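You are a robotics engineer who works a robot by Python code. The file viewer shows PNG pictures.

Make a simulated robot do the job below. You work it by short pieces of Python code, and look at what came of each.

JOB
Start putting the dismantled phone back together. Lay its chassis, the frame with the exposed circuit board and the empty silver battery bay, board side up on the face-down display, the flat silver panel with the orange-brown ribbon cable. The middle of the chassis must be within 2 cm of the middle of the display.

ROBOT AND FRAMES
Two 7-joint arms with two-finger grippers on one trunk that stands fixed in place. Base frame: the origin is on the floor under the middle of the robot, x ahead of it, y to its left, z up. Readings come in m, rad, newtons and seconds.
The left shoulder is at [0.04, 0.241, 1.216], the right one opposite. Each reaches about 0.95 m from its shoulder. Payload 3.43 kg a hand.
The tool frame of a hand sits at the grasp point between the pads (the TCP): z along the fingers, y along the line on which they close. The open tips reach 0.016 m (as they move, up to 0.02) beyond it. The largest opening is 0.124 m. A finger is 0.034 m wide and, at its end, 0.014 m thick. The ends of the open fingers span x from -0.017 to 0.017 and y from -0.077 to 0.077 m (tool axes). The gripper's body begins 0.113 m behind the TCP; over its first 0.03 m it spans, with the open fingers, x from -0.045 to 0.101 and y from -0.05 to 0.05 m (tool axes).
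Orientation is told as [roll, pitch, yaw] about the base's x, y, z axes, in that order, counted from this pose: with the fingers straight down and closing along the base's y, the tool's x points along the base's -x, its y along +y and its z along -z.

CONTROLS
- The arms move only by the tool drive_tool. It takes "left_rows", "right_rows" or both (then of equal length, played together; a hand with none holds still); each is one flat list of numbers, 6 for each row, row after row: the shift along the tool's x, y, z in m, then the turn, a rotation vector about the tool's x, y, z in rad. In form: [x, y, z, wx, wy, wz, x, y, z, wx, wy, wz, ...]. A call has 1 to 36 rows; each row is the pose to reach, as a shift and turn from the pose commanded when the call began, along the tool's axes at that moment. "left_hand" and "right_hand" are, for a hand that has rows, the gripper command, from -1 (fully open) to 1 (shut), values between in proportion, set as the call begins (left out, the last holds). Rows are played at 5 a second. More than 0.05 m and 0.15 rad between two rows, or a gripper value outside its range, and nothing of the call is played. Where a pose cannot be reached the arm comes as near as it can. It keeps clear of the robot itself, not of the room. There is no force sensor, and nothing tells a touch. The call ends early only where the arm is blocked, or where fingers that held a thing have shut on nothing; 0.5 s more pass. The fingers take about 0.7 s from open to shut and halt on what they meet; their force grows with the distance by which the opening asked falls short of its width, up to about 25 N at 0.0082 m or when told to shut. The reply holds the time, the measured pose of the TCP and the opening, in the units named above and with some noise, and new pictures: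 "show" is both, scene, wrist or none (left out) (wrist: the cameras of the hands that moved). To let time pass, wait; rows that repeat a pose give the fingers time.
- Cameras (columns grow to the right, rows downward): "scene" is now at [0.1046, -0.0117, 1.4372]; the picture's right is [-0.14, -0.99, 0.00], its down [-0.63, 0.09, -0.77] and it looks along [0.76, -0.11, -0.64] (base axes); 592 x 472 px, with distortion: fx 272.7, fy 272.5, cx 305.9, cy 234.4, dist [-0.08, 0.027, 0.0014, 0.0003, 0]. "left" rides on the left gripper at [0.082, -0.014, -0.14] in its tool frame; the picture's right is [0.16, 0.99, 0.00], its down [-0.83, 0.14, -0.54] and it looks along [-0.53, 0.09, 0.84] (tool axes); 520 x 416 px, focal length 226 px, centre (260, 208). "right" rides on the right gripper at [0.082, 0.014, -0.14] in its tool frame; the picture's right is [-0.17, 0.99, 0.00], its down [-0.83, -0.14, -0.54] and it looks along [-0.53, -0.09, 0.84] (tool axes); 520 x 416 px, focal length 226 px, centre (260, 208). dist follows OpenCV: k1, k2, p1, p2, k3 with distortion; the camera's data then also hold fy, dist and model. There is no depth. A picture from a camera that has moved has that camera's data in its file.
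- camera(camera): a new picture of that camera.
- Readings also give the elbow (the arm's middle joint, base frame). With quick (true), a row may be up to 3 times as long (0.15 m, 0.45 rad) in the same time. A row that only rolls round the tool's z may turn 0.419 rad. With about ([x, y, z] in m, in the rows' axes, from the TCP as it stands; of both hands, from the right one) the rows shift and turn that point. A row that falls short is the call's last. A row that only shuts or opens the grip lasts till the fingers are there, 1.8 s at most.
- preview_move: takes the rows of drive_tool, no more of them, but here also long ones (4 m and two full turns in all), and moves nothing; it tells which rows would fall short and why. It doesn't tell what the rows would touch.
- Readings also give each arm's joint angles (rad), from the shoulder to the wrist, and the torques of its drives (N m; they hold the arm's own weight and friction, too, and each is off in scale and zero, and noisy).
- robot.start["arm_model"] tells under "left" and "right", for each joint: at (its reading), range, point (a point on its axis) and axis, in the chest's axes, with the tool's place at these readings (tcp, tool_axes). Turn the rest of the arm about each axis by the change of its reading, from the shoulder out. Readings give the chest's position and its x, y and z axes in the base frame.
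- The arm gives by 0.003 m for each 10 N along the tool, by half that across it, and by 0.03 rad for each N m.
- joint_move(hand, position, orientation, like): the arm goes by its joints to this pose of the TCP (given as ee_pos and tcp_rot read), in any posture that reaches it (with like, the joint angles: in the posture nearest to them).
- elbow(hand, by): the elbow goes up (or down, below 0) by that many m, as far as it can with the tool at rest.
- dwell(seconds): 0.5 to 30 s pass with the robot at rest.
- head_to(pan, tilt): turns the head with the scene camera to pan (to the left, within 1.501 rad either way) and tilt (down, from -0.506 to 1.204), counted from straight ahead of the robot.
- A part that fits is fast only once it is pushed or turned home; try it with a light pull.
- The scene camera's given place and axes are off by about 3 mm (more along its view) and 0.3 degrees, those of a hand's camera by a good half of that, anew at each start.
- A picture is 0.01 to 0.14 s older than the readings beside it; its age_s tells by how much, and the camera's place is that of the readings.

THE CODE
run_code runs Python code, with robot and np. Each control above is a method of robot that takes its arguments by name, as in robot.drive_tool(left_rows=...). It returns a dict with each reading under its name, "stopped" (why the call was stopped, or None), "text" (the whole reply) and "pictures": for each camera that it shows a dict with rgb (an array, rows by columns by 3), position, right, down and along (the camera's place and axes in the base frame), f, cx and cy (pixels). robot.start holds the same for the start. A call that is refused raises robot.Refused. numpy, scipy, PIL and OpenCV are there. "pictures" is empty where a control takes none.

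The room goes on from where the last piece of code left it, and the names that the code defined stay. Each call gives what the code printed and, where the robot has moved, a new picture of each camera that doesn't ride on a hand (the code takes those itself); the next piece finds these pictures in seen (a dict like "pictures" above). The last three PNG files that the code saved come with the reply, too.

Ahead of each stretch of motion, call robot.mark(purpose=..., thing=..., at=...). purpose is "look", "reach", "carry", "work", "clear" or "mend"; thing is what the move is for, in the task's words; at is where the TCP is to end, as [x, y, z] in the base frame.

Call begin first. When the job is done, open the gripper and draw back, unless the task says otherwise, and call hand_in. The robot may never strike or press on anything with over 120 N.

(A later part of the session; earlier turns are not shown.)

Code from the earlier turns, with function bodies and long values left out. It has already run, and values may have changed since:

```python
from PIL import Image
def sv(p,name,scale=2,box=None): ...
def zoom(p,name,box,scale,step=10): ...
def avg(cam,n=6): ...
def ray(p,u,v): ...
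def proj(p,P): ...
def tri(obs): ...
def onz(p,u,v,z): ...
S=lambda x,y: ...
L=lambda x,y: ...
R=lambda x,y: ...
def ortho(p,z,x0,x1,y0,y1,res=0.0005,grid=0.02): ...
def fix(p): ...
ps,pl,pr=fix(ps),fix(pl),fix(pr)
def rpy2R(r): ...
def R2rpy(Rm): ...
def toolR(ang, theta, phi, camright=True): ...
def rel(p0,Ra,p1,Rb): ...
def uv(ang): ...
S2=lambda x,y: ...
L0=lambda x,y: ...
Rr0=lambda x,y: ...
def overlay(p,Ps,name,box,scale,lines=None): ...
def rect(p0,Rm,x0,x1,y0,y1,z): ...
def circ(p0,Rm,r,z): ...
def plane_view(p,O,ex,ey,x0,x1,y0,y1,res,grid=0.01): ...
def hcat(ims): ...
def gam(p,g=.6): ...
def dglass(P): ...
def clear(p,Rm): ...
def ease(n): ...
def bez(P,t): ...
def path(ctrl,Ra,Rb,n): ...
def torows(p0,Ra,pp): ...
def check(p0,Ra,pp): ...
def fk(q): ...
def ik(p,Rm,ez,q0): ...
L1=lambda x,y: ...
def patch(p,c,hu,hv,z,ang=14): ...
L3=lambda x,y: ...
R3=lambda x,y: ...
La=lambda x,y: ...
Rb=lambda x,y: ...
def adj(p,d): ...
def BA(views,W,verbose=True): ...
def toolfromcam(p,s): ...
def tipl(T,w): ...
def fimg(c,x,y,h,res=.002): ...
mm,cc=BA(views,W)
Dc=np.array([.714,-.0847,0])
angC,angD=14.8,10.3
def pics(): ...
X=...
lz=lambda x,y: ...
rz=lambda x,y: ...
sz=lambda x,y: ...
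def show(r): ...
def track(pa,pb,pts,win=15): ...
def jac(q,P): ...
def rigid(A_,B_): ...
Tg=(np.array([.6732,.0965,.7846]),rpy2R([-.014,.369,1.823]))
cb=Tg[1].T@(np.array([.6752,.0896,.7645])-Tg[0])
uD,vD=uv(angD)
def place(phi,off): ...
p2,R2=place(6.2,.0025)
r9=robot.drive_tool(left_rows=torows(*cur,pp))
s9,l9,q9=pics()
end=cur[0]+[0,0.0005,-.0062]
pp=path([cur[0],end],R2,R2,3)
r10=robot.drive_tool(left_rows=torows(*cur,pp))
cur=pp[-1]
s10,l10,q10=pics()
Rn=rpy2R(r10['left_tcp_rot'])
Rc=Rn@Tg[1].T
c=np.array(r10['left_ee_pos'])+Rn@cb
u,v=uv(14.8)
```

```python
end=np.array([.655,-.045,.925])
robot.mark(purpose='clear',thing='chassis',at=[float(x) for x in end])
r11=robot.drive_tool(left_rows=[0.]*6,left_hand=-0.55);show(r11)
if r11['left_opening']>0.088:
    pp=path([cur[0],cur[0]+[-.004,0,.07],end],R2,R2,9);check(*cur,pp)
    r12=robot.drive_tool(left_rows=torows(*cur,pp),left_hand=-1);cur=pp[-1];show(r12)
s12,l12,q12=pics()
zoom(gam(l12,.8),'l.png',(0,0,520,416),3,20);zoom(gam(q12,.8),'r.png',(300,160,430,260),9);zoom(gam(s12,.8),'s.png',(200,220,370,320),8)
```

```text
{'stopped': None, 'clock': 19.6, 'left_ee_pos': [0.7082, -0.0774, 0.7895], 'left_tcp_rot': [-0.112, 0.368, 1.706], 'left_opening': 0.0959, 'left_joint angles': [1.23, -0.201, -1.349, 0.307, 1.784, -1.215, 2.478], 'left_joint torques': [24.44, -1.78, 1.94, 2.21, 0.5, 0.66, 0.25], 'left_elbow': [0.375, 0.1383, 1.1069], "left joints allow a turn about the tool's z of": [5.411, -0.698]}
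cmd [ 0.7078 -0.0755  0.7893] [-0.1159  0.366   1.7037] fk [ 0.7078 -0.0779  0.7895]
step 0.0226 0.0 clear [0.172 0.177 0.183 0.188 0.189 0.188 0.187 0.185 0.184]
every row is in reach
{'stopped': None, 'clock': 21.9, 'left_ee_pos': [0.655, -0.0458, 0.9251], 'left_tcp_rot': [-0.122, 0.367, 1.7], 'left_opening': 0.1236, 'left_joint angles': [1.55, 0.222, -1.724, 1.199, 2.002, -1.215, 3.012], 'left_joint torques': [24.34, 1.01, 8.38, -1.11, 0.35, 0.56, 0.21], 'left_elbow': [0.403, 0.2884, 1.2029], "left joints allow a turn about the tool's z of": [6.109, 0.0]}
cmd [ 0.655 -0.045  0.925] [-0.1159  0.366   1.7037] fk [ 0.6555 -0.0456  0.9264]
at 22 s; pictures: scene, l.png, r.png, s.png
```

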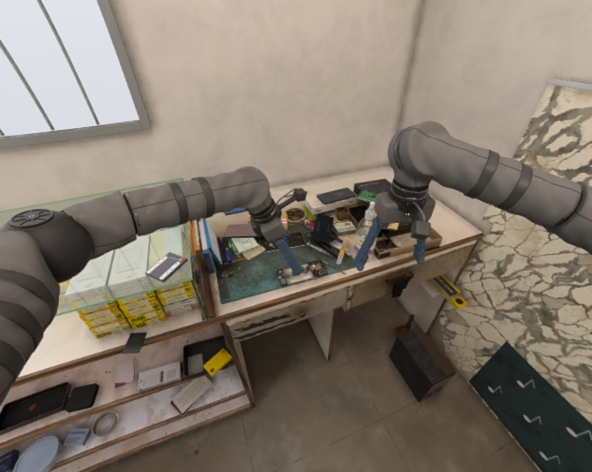

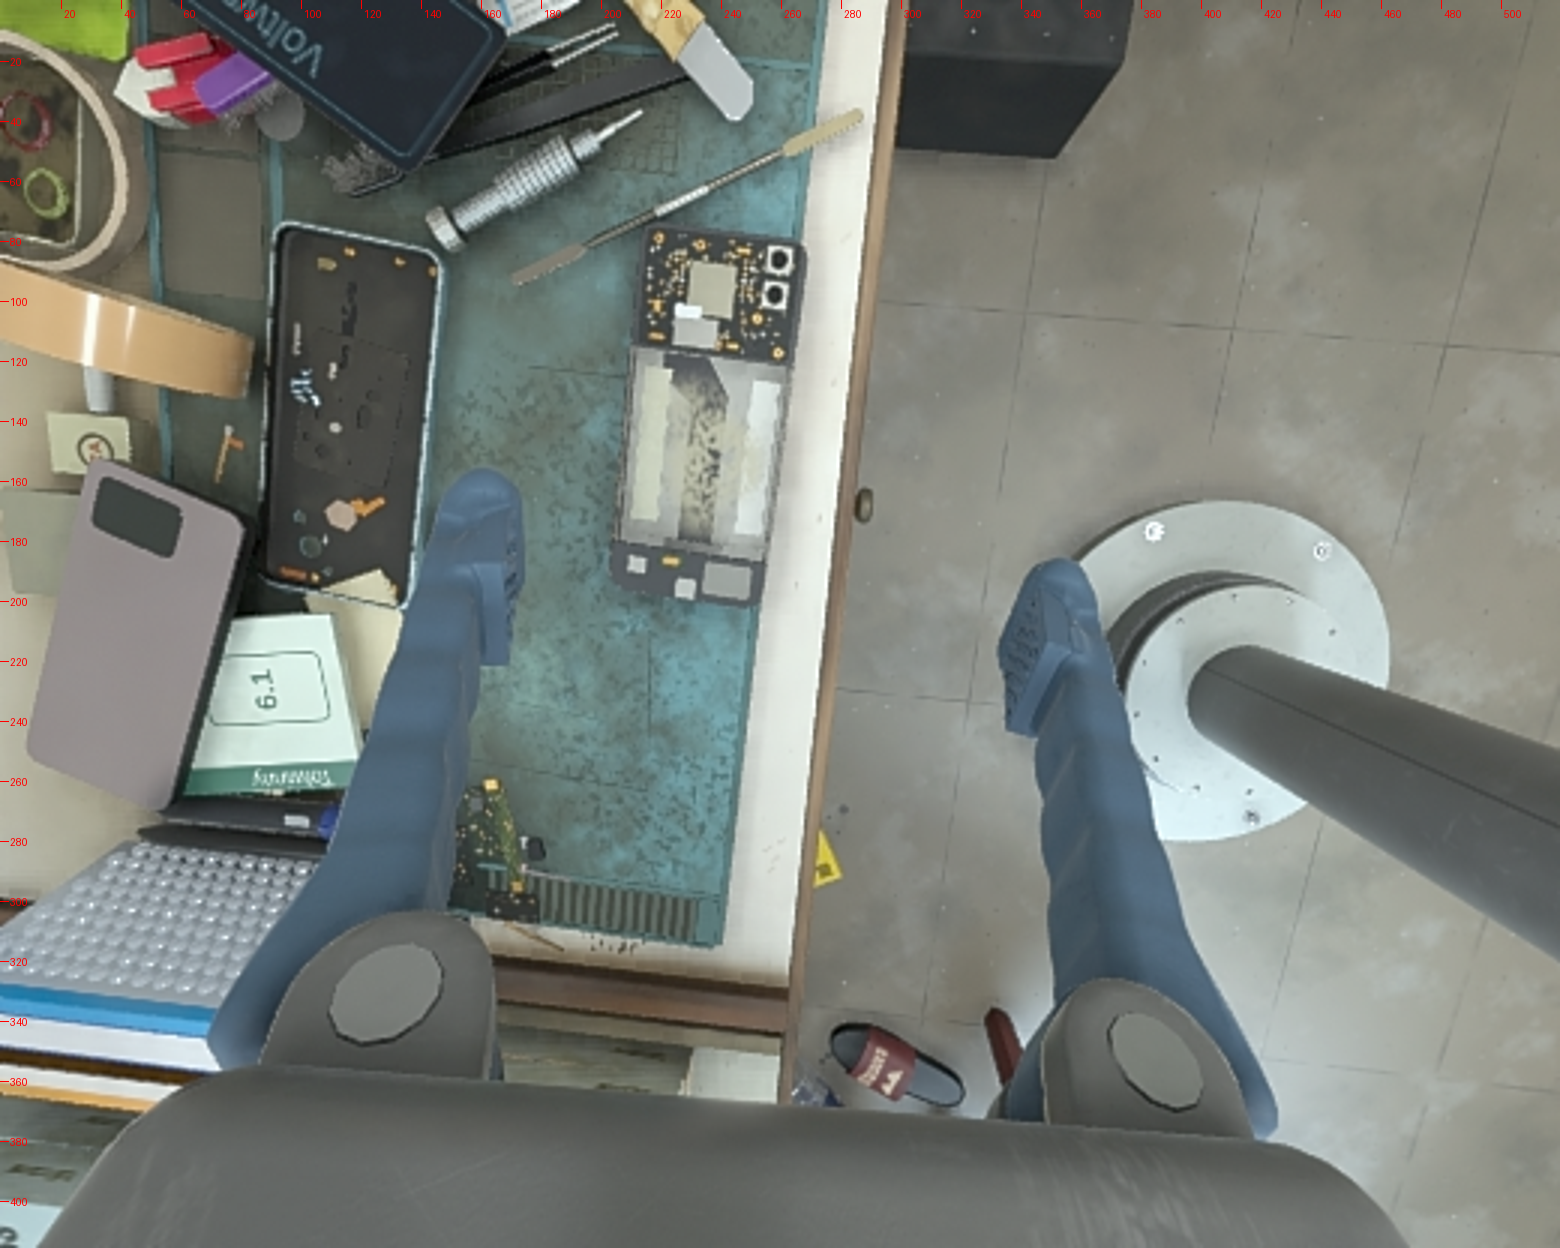

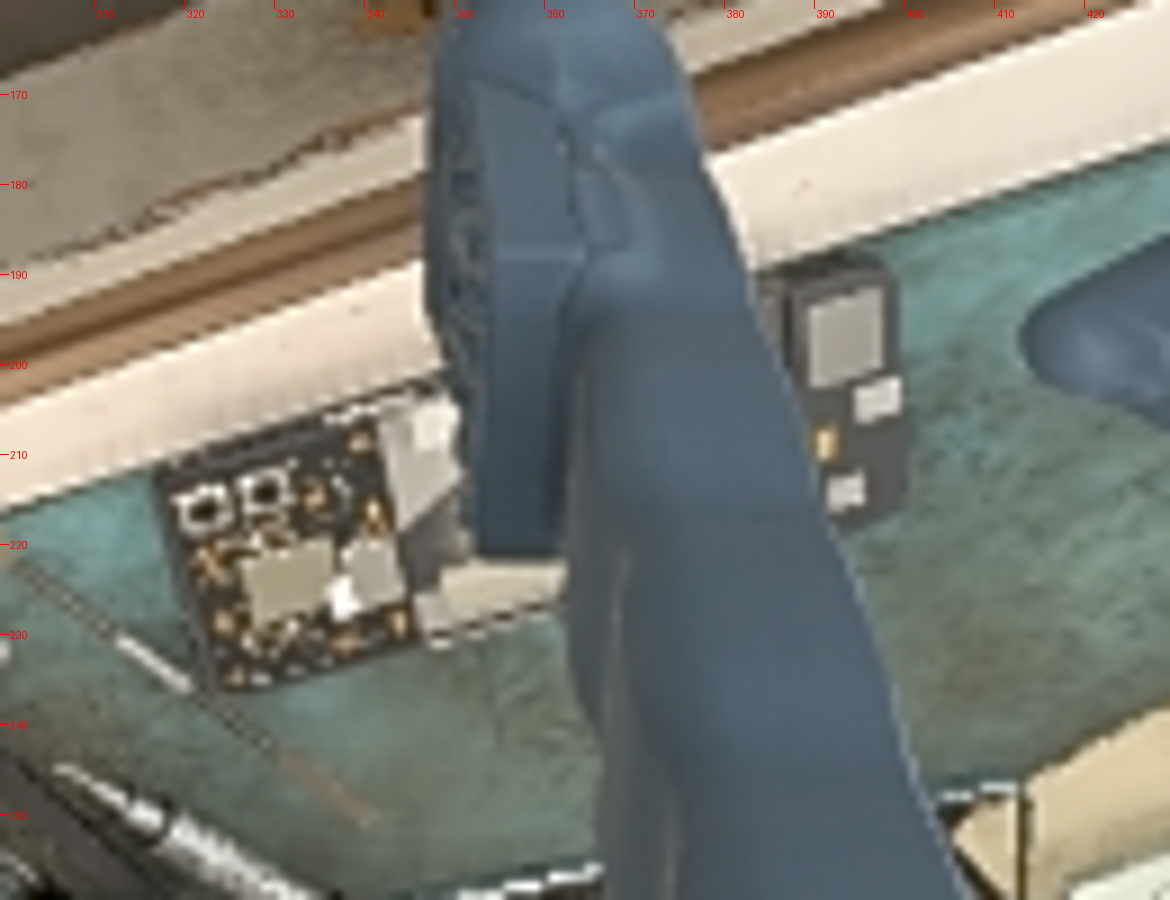

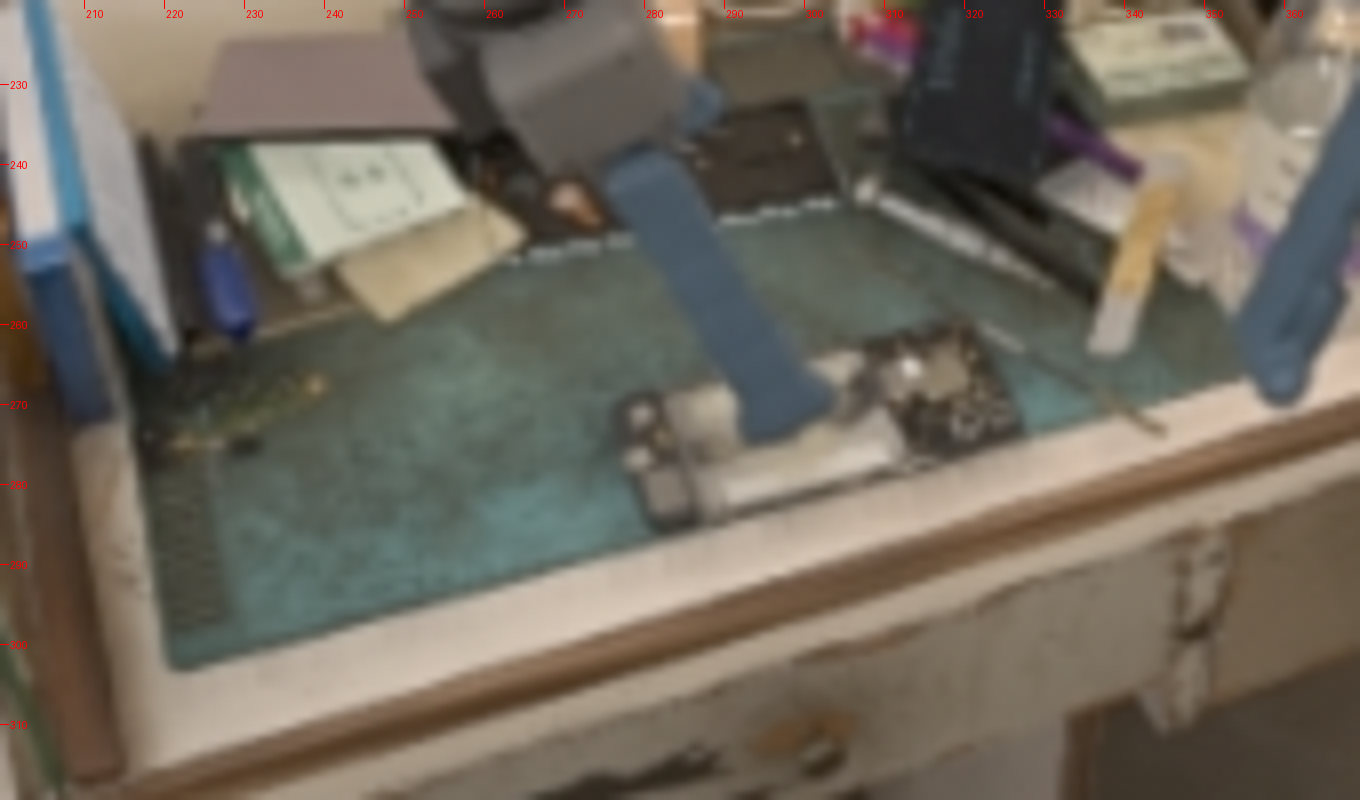

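```python
UL={'gold':(671,561),'sq1':(636,564),'sq2':(685,588),'spk':(727,579),'cam1':(779,260),'cam2':(775,295),'screw1':(658,238),'screw2':(777,353),'shield':(712,289)}
UR={'gold':(826,441),'sq1':(846,491),'sq2':(877,398),'spk':(845,339),'cam1':(203,508),'cam2':(265,492),'screw1':(233,678),'screw2':(360,441),'shield':(288,580)}
A_=[];B_=[]
for k in UL:
    P,e=tri([(l12,UL[k][0]/3-.5,UL[k][1]/3-.5),(cc[2],300+UR[k][0]/9-.5,160+UR[k][1]/9-.5)]);A_.append(X[k][:2]);B_.append(P[:2]);print(k,P,'rise',round(P[2]-X[k][2],4))
Cc=np.array([.6756,.0905,0]);angC=14.8
c,an=rigid(A_,B_);print(c,an,'offset',np.linalg.norm(c-Dc[:2]))
hcat([Image.fromarray(p['rgb']).crop((130,170,400,340)).resize((810,510),Image.BICUBIC) for p in(ps,s12)]).save('s.png')
```

```text
gold [ 0.708  -0.022   0.7733] rise 0.0018
sq1 [ 0.7234 -0.0152  0.7726] rise 0.0009
sq2 [ 0.6982 -0.0122  0.7731] rise 0.0019
spk [ 0.6804 -0.0227  0.7748] rise 0.003
cam1 [ 0.7013 -0.1601  0.7752] rise 0.0043
cam2 [ 0.6984 -0.1463  0.7761] rise 0.0053
screw1 [ 0.7541 -0.1534  0.7734] rise 0.0031
screw2 [ 0.6903 -0.1247  0.7732] rise 0.003
shield [ 0.7253 -0.1407  0.7748] rise 0.0046
[ 0.71156765 -0.08521572] 10.565883695175938 offset 0.0024864187800824086
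at 22 s; pictures: s.png
```

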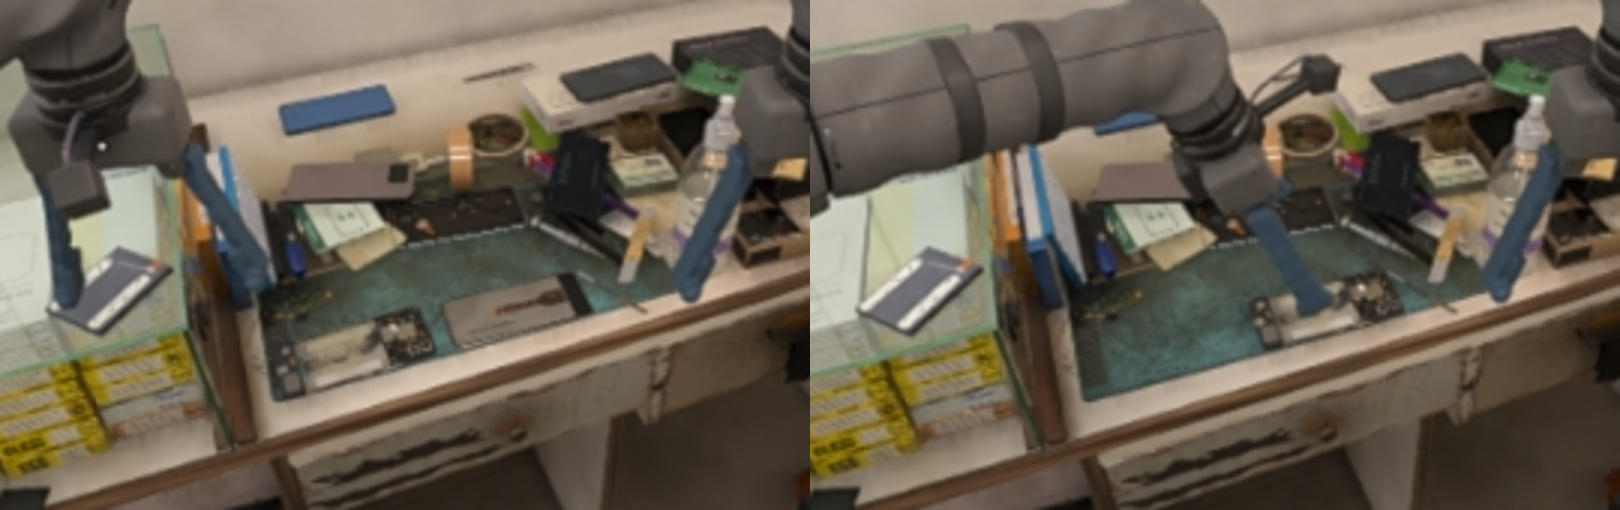

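Request:
hand_in()

```text
Handed in.
```

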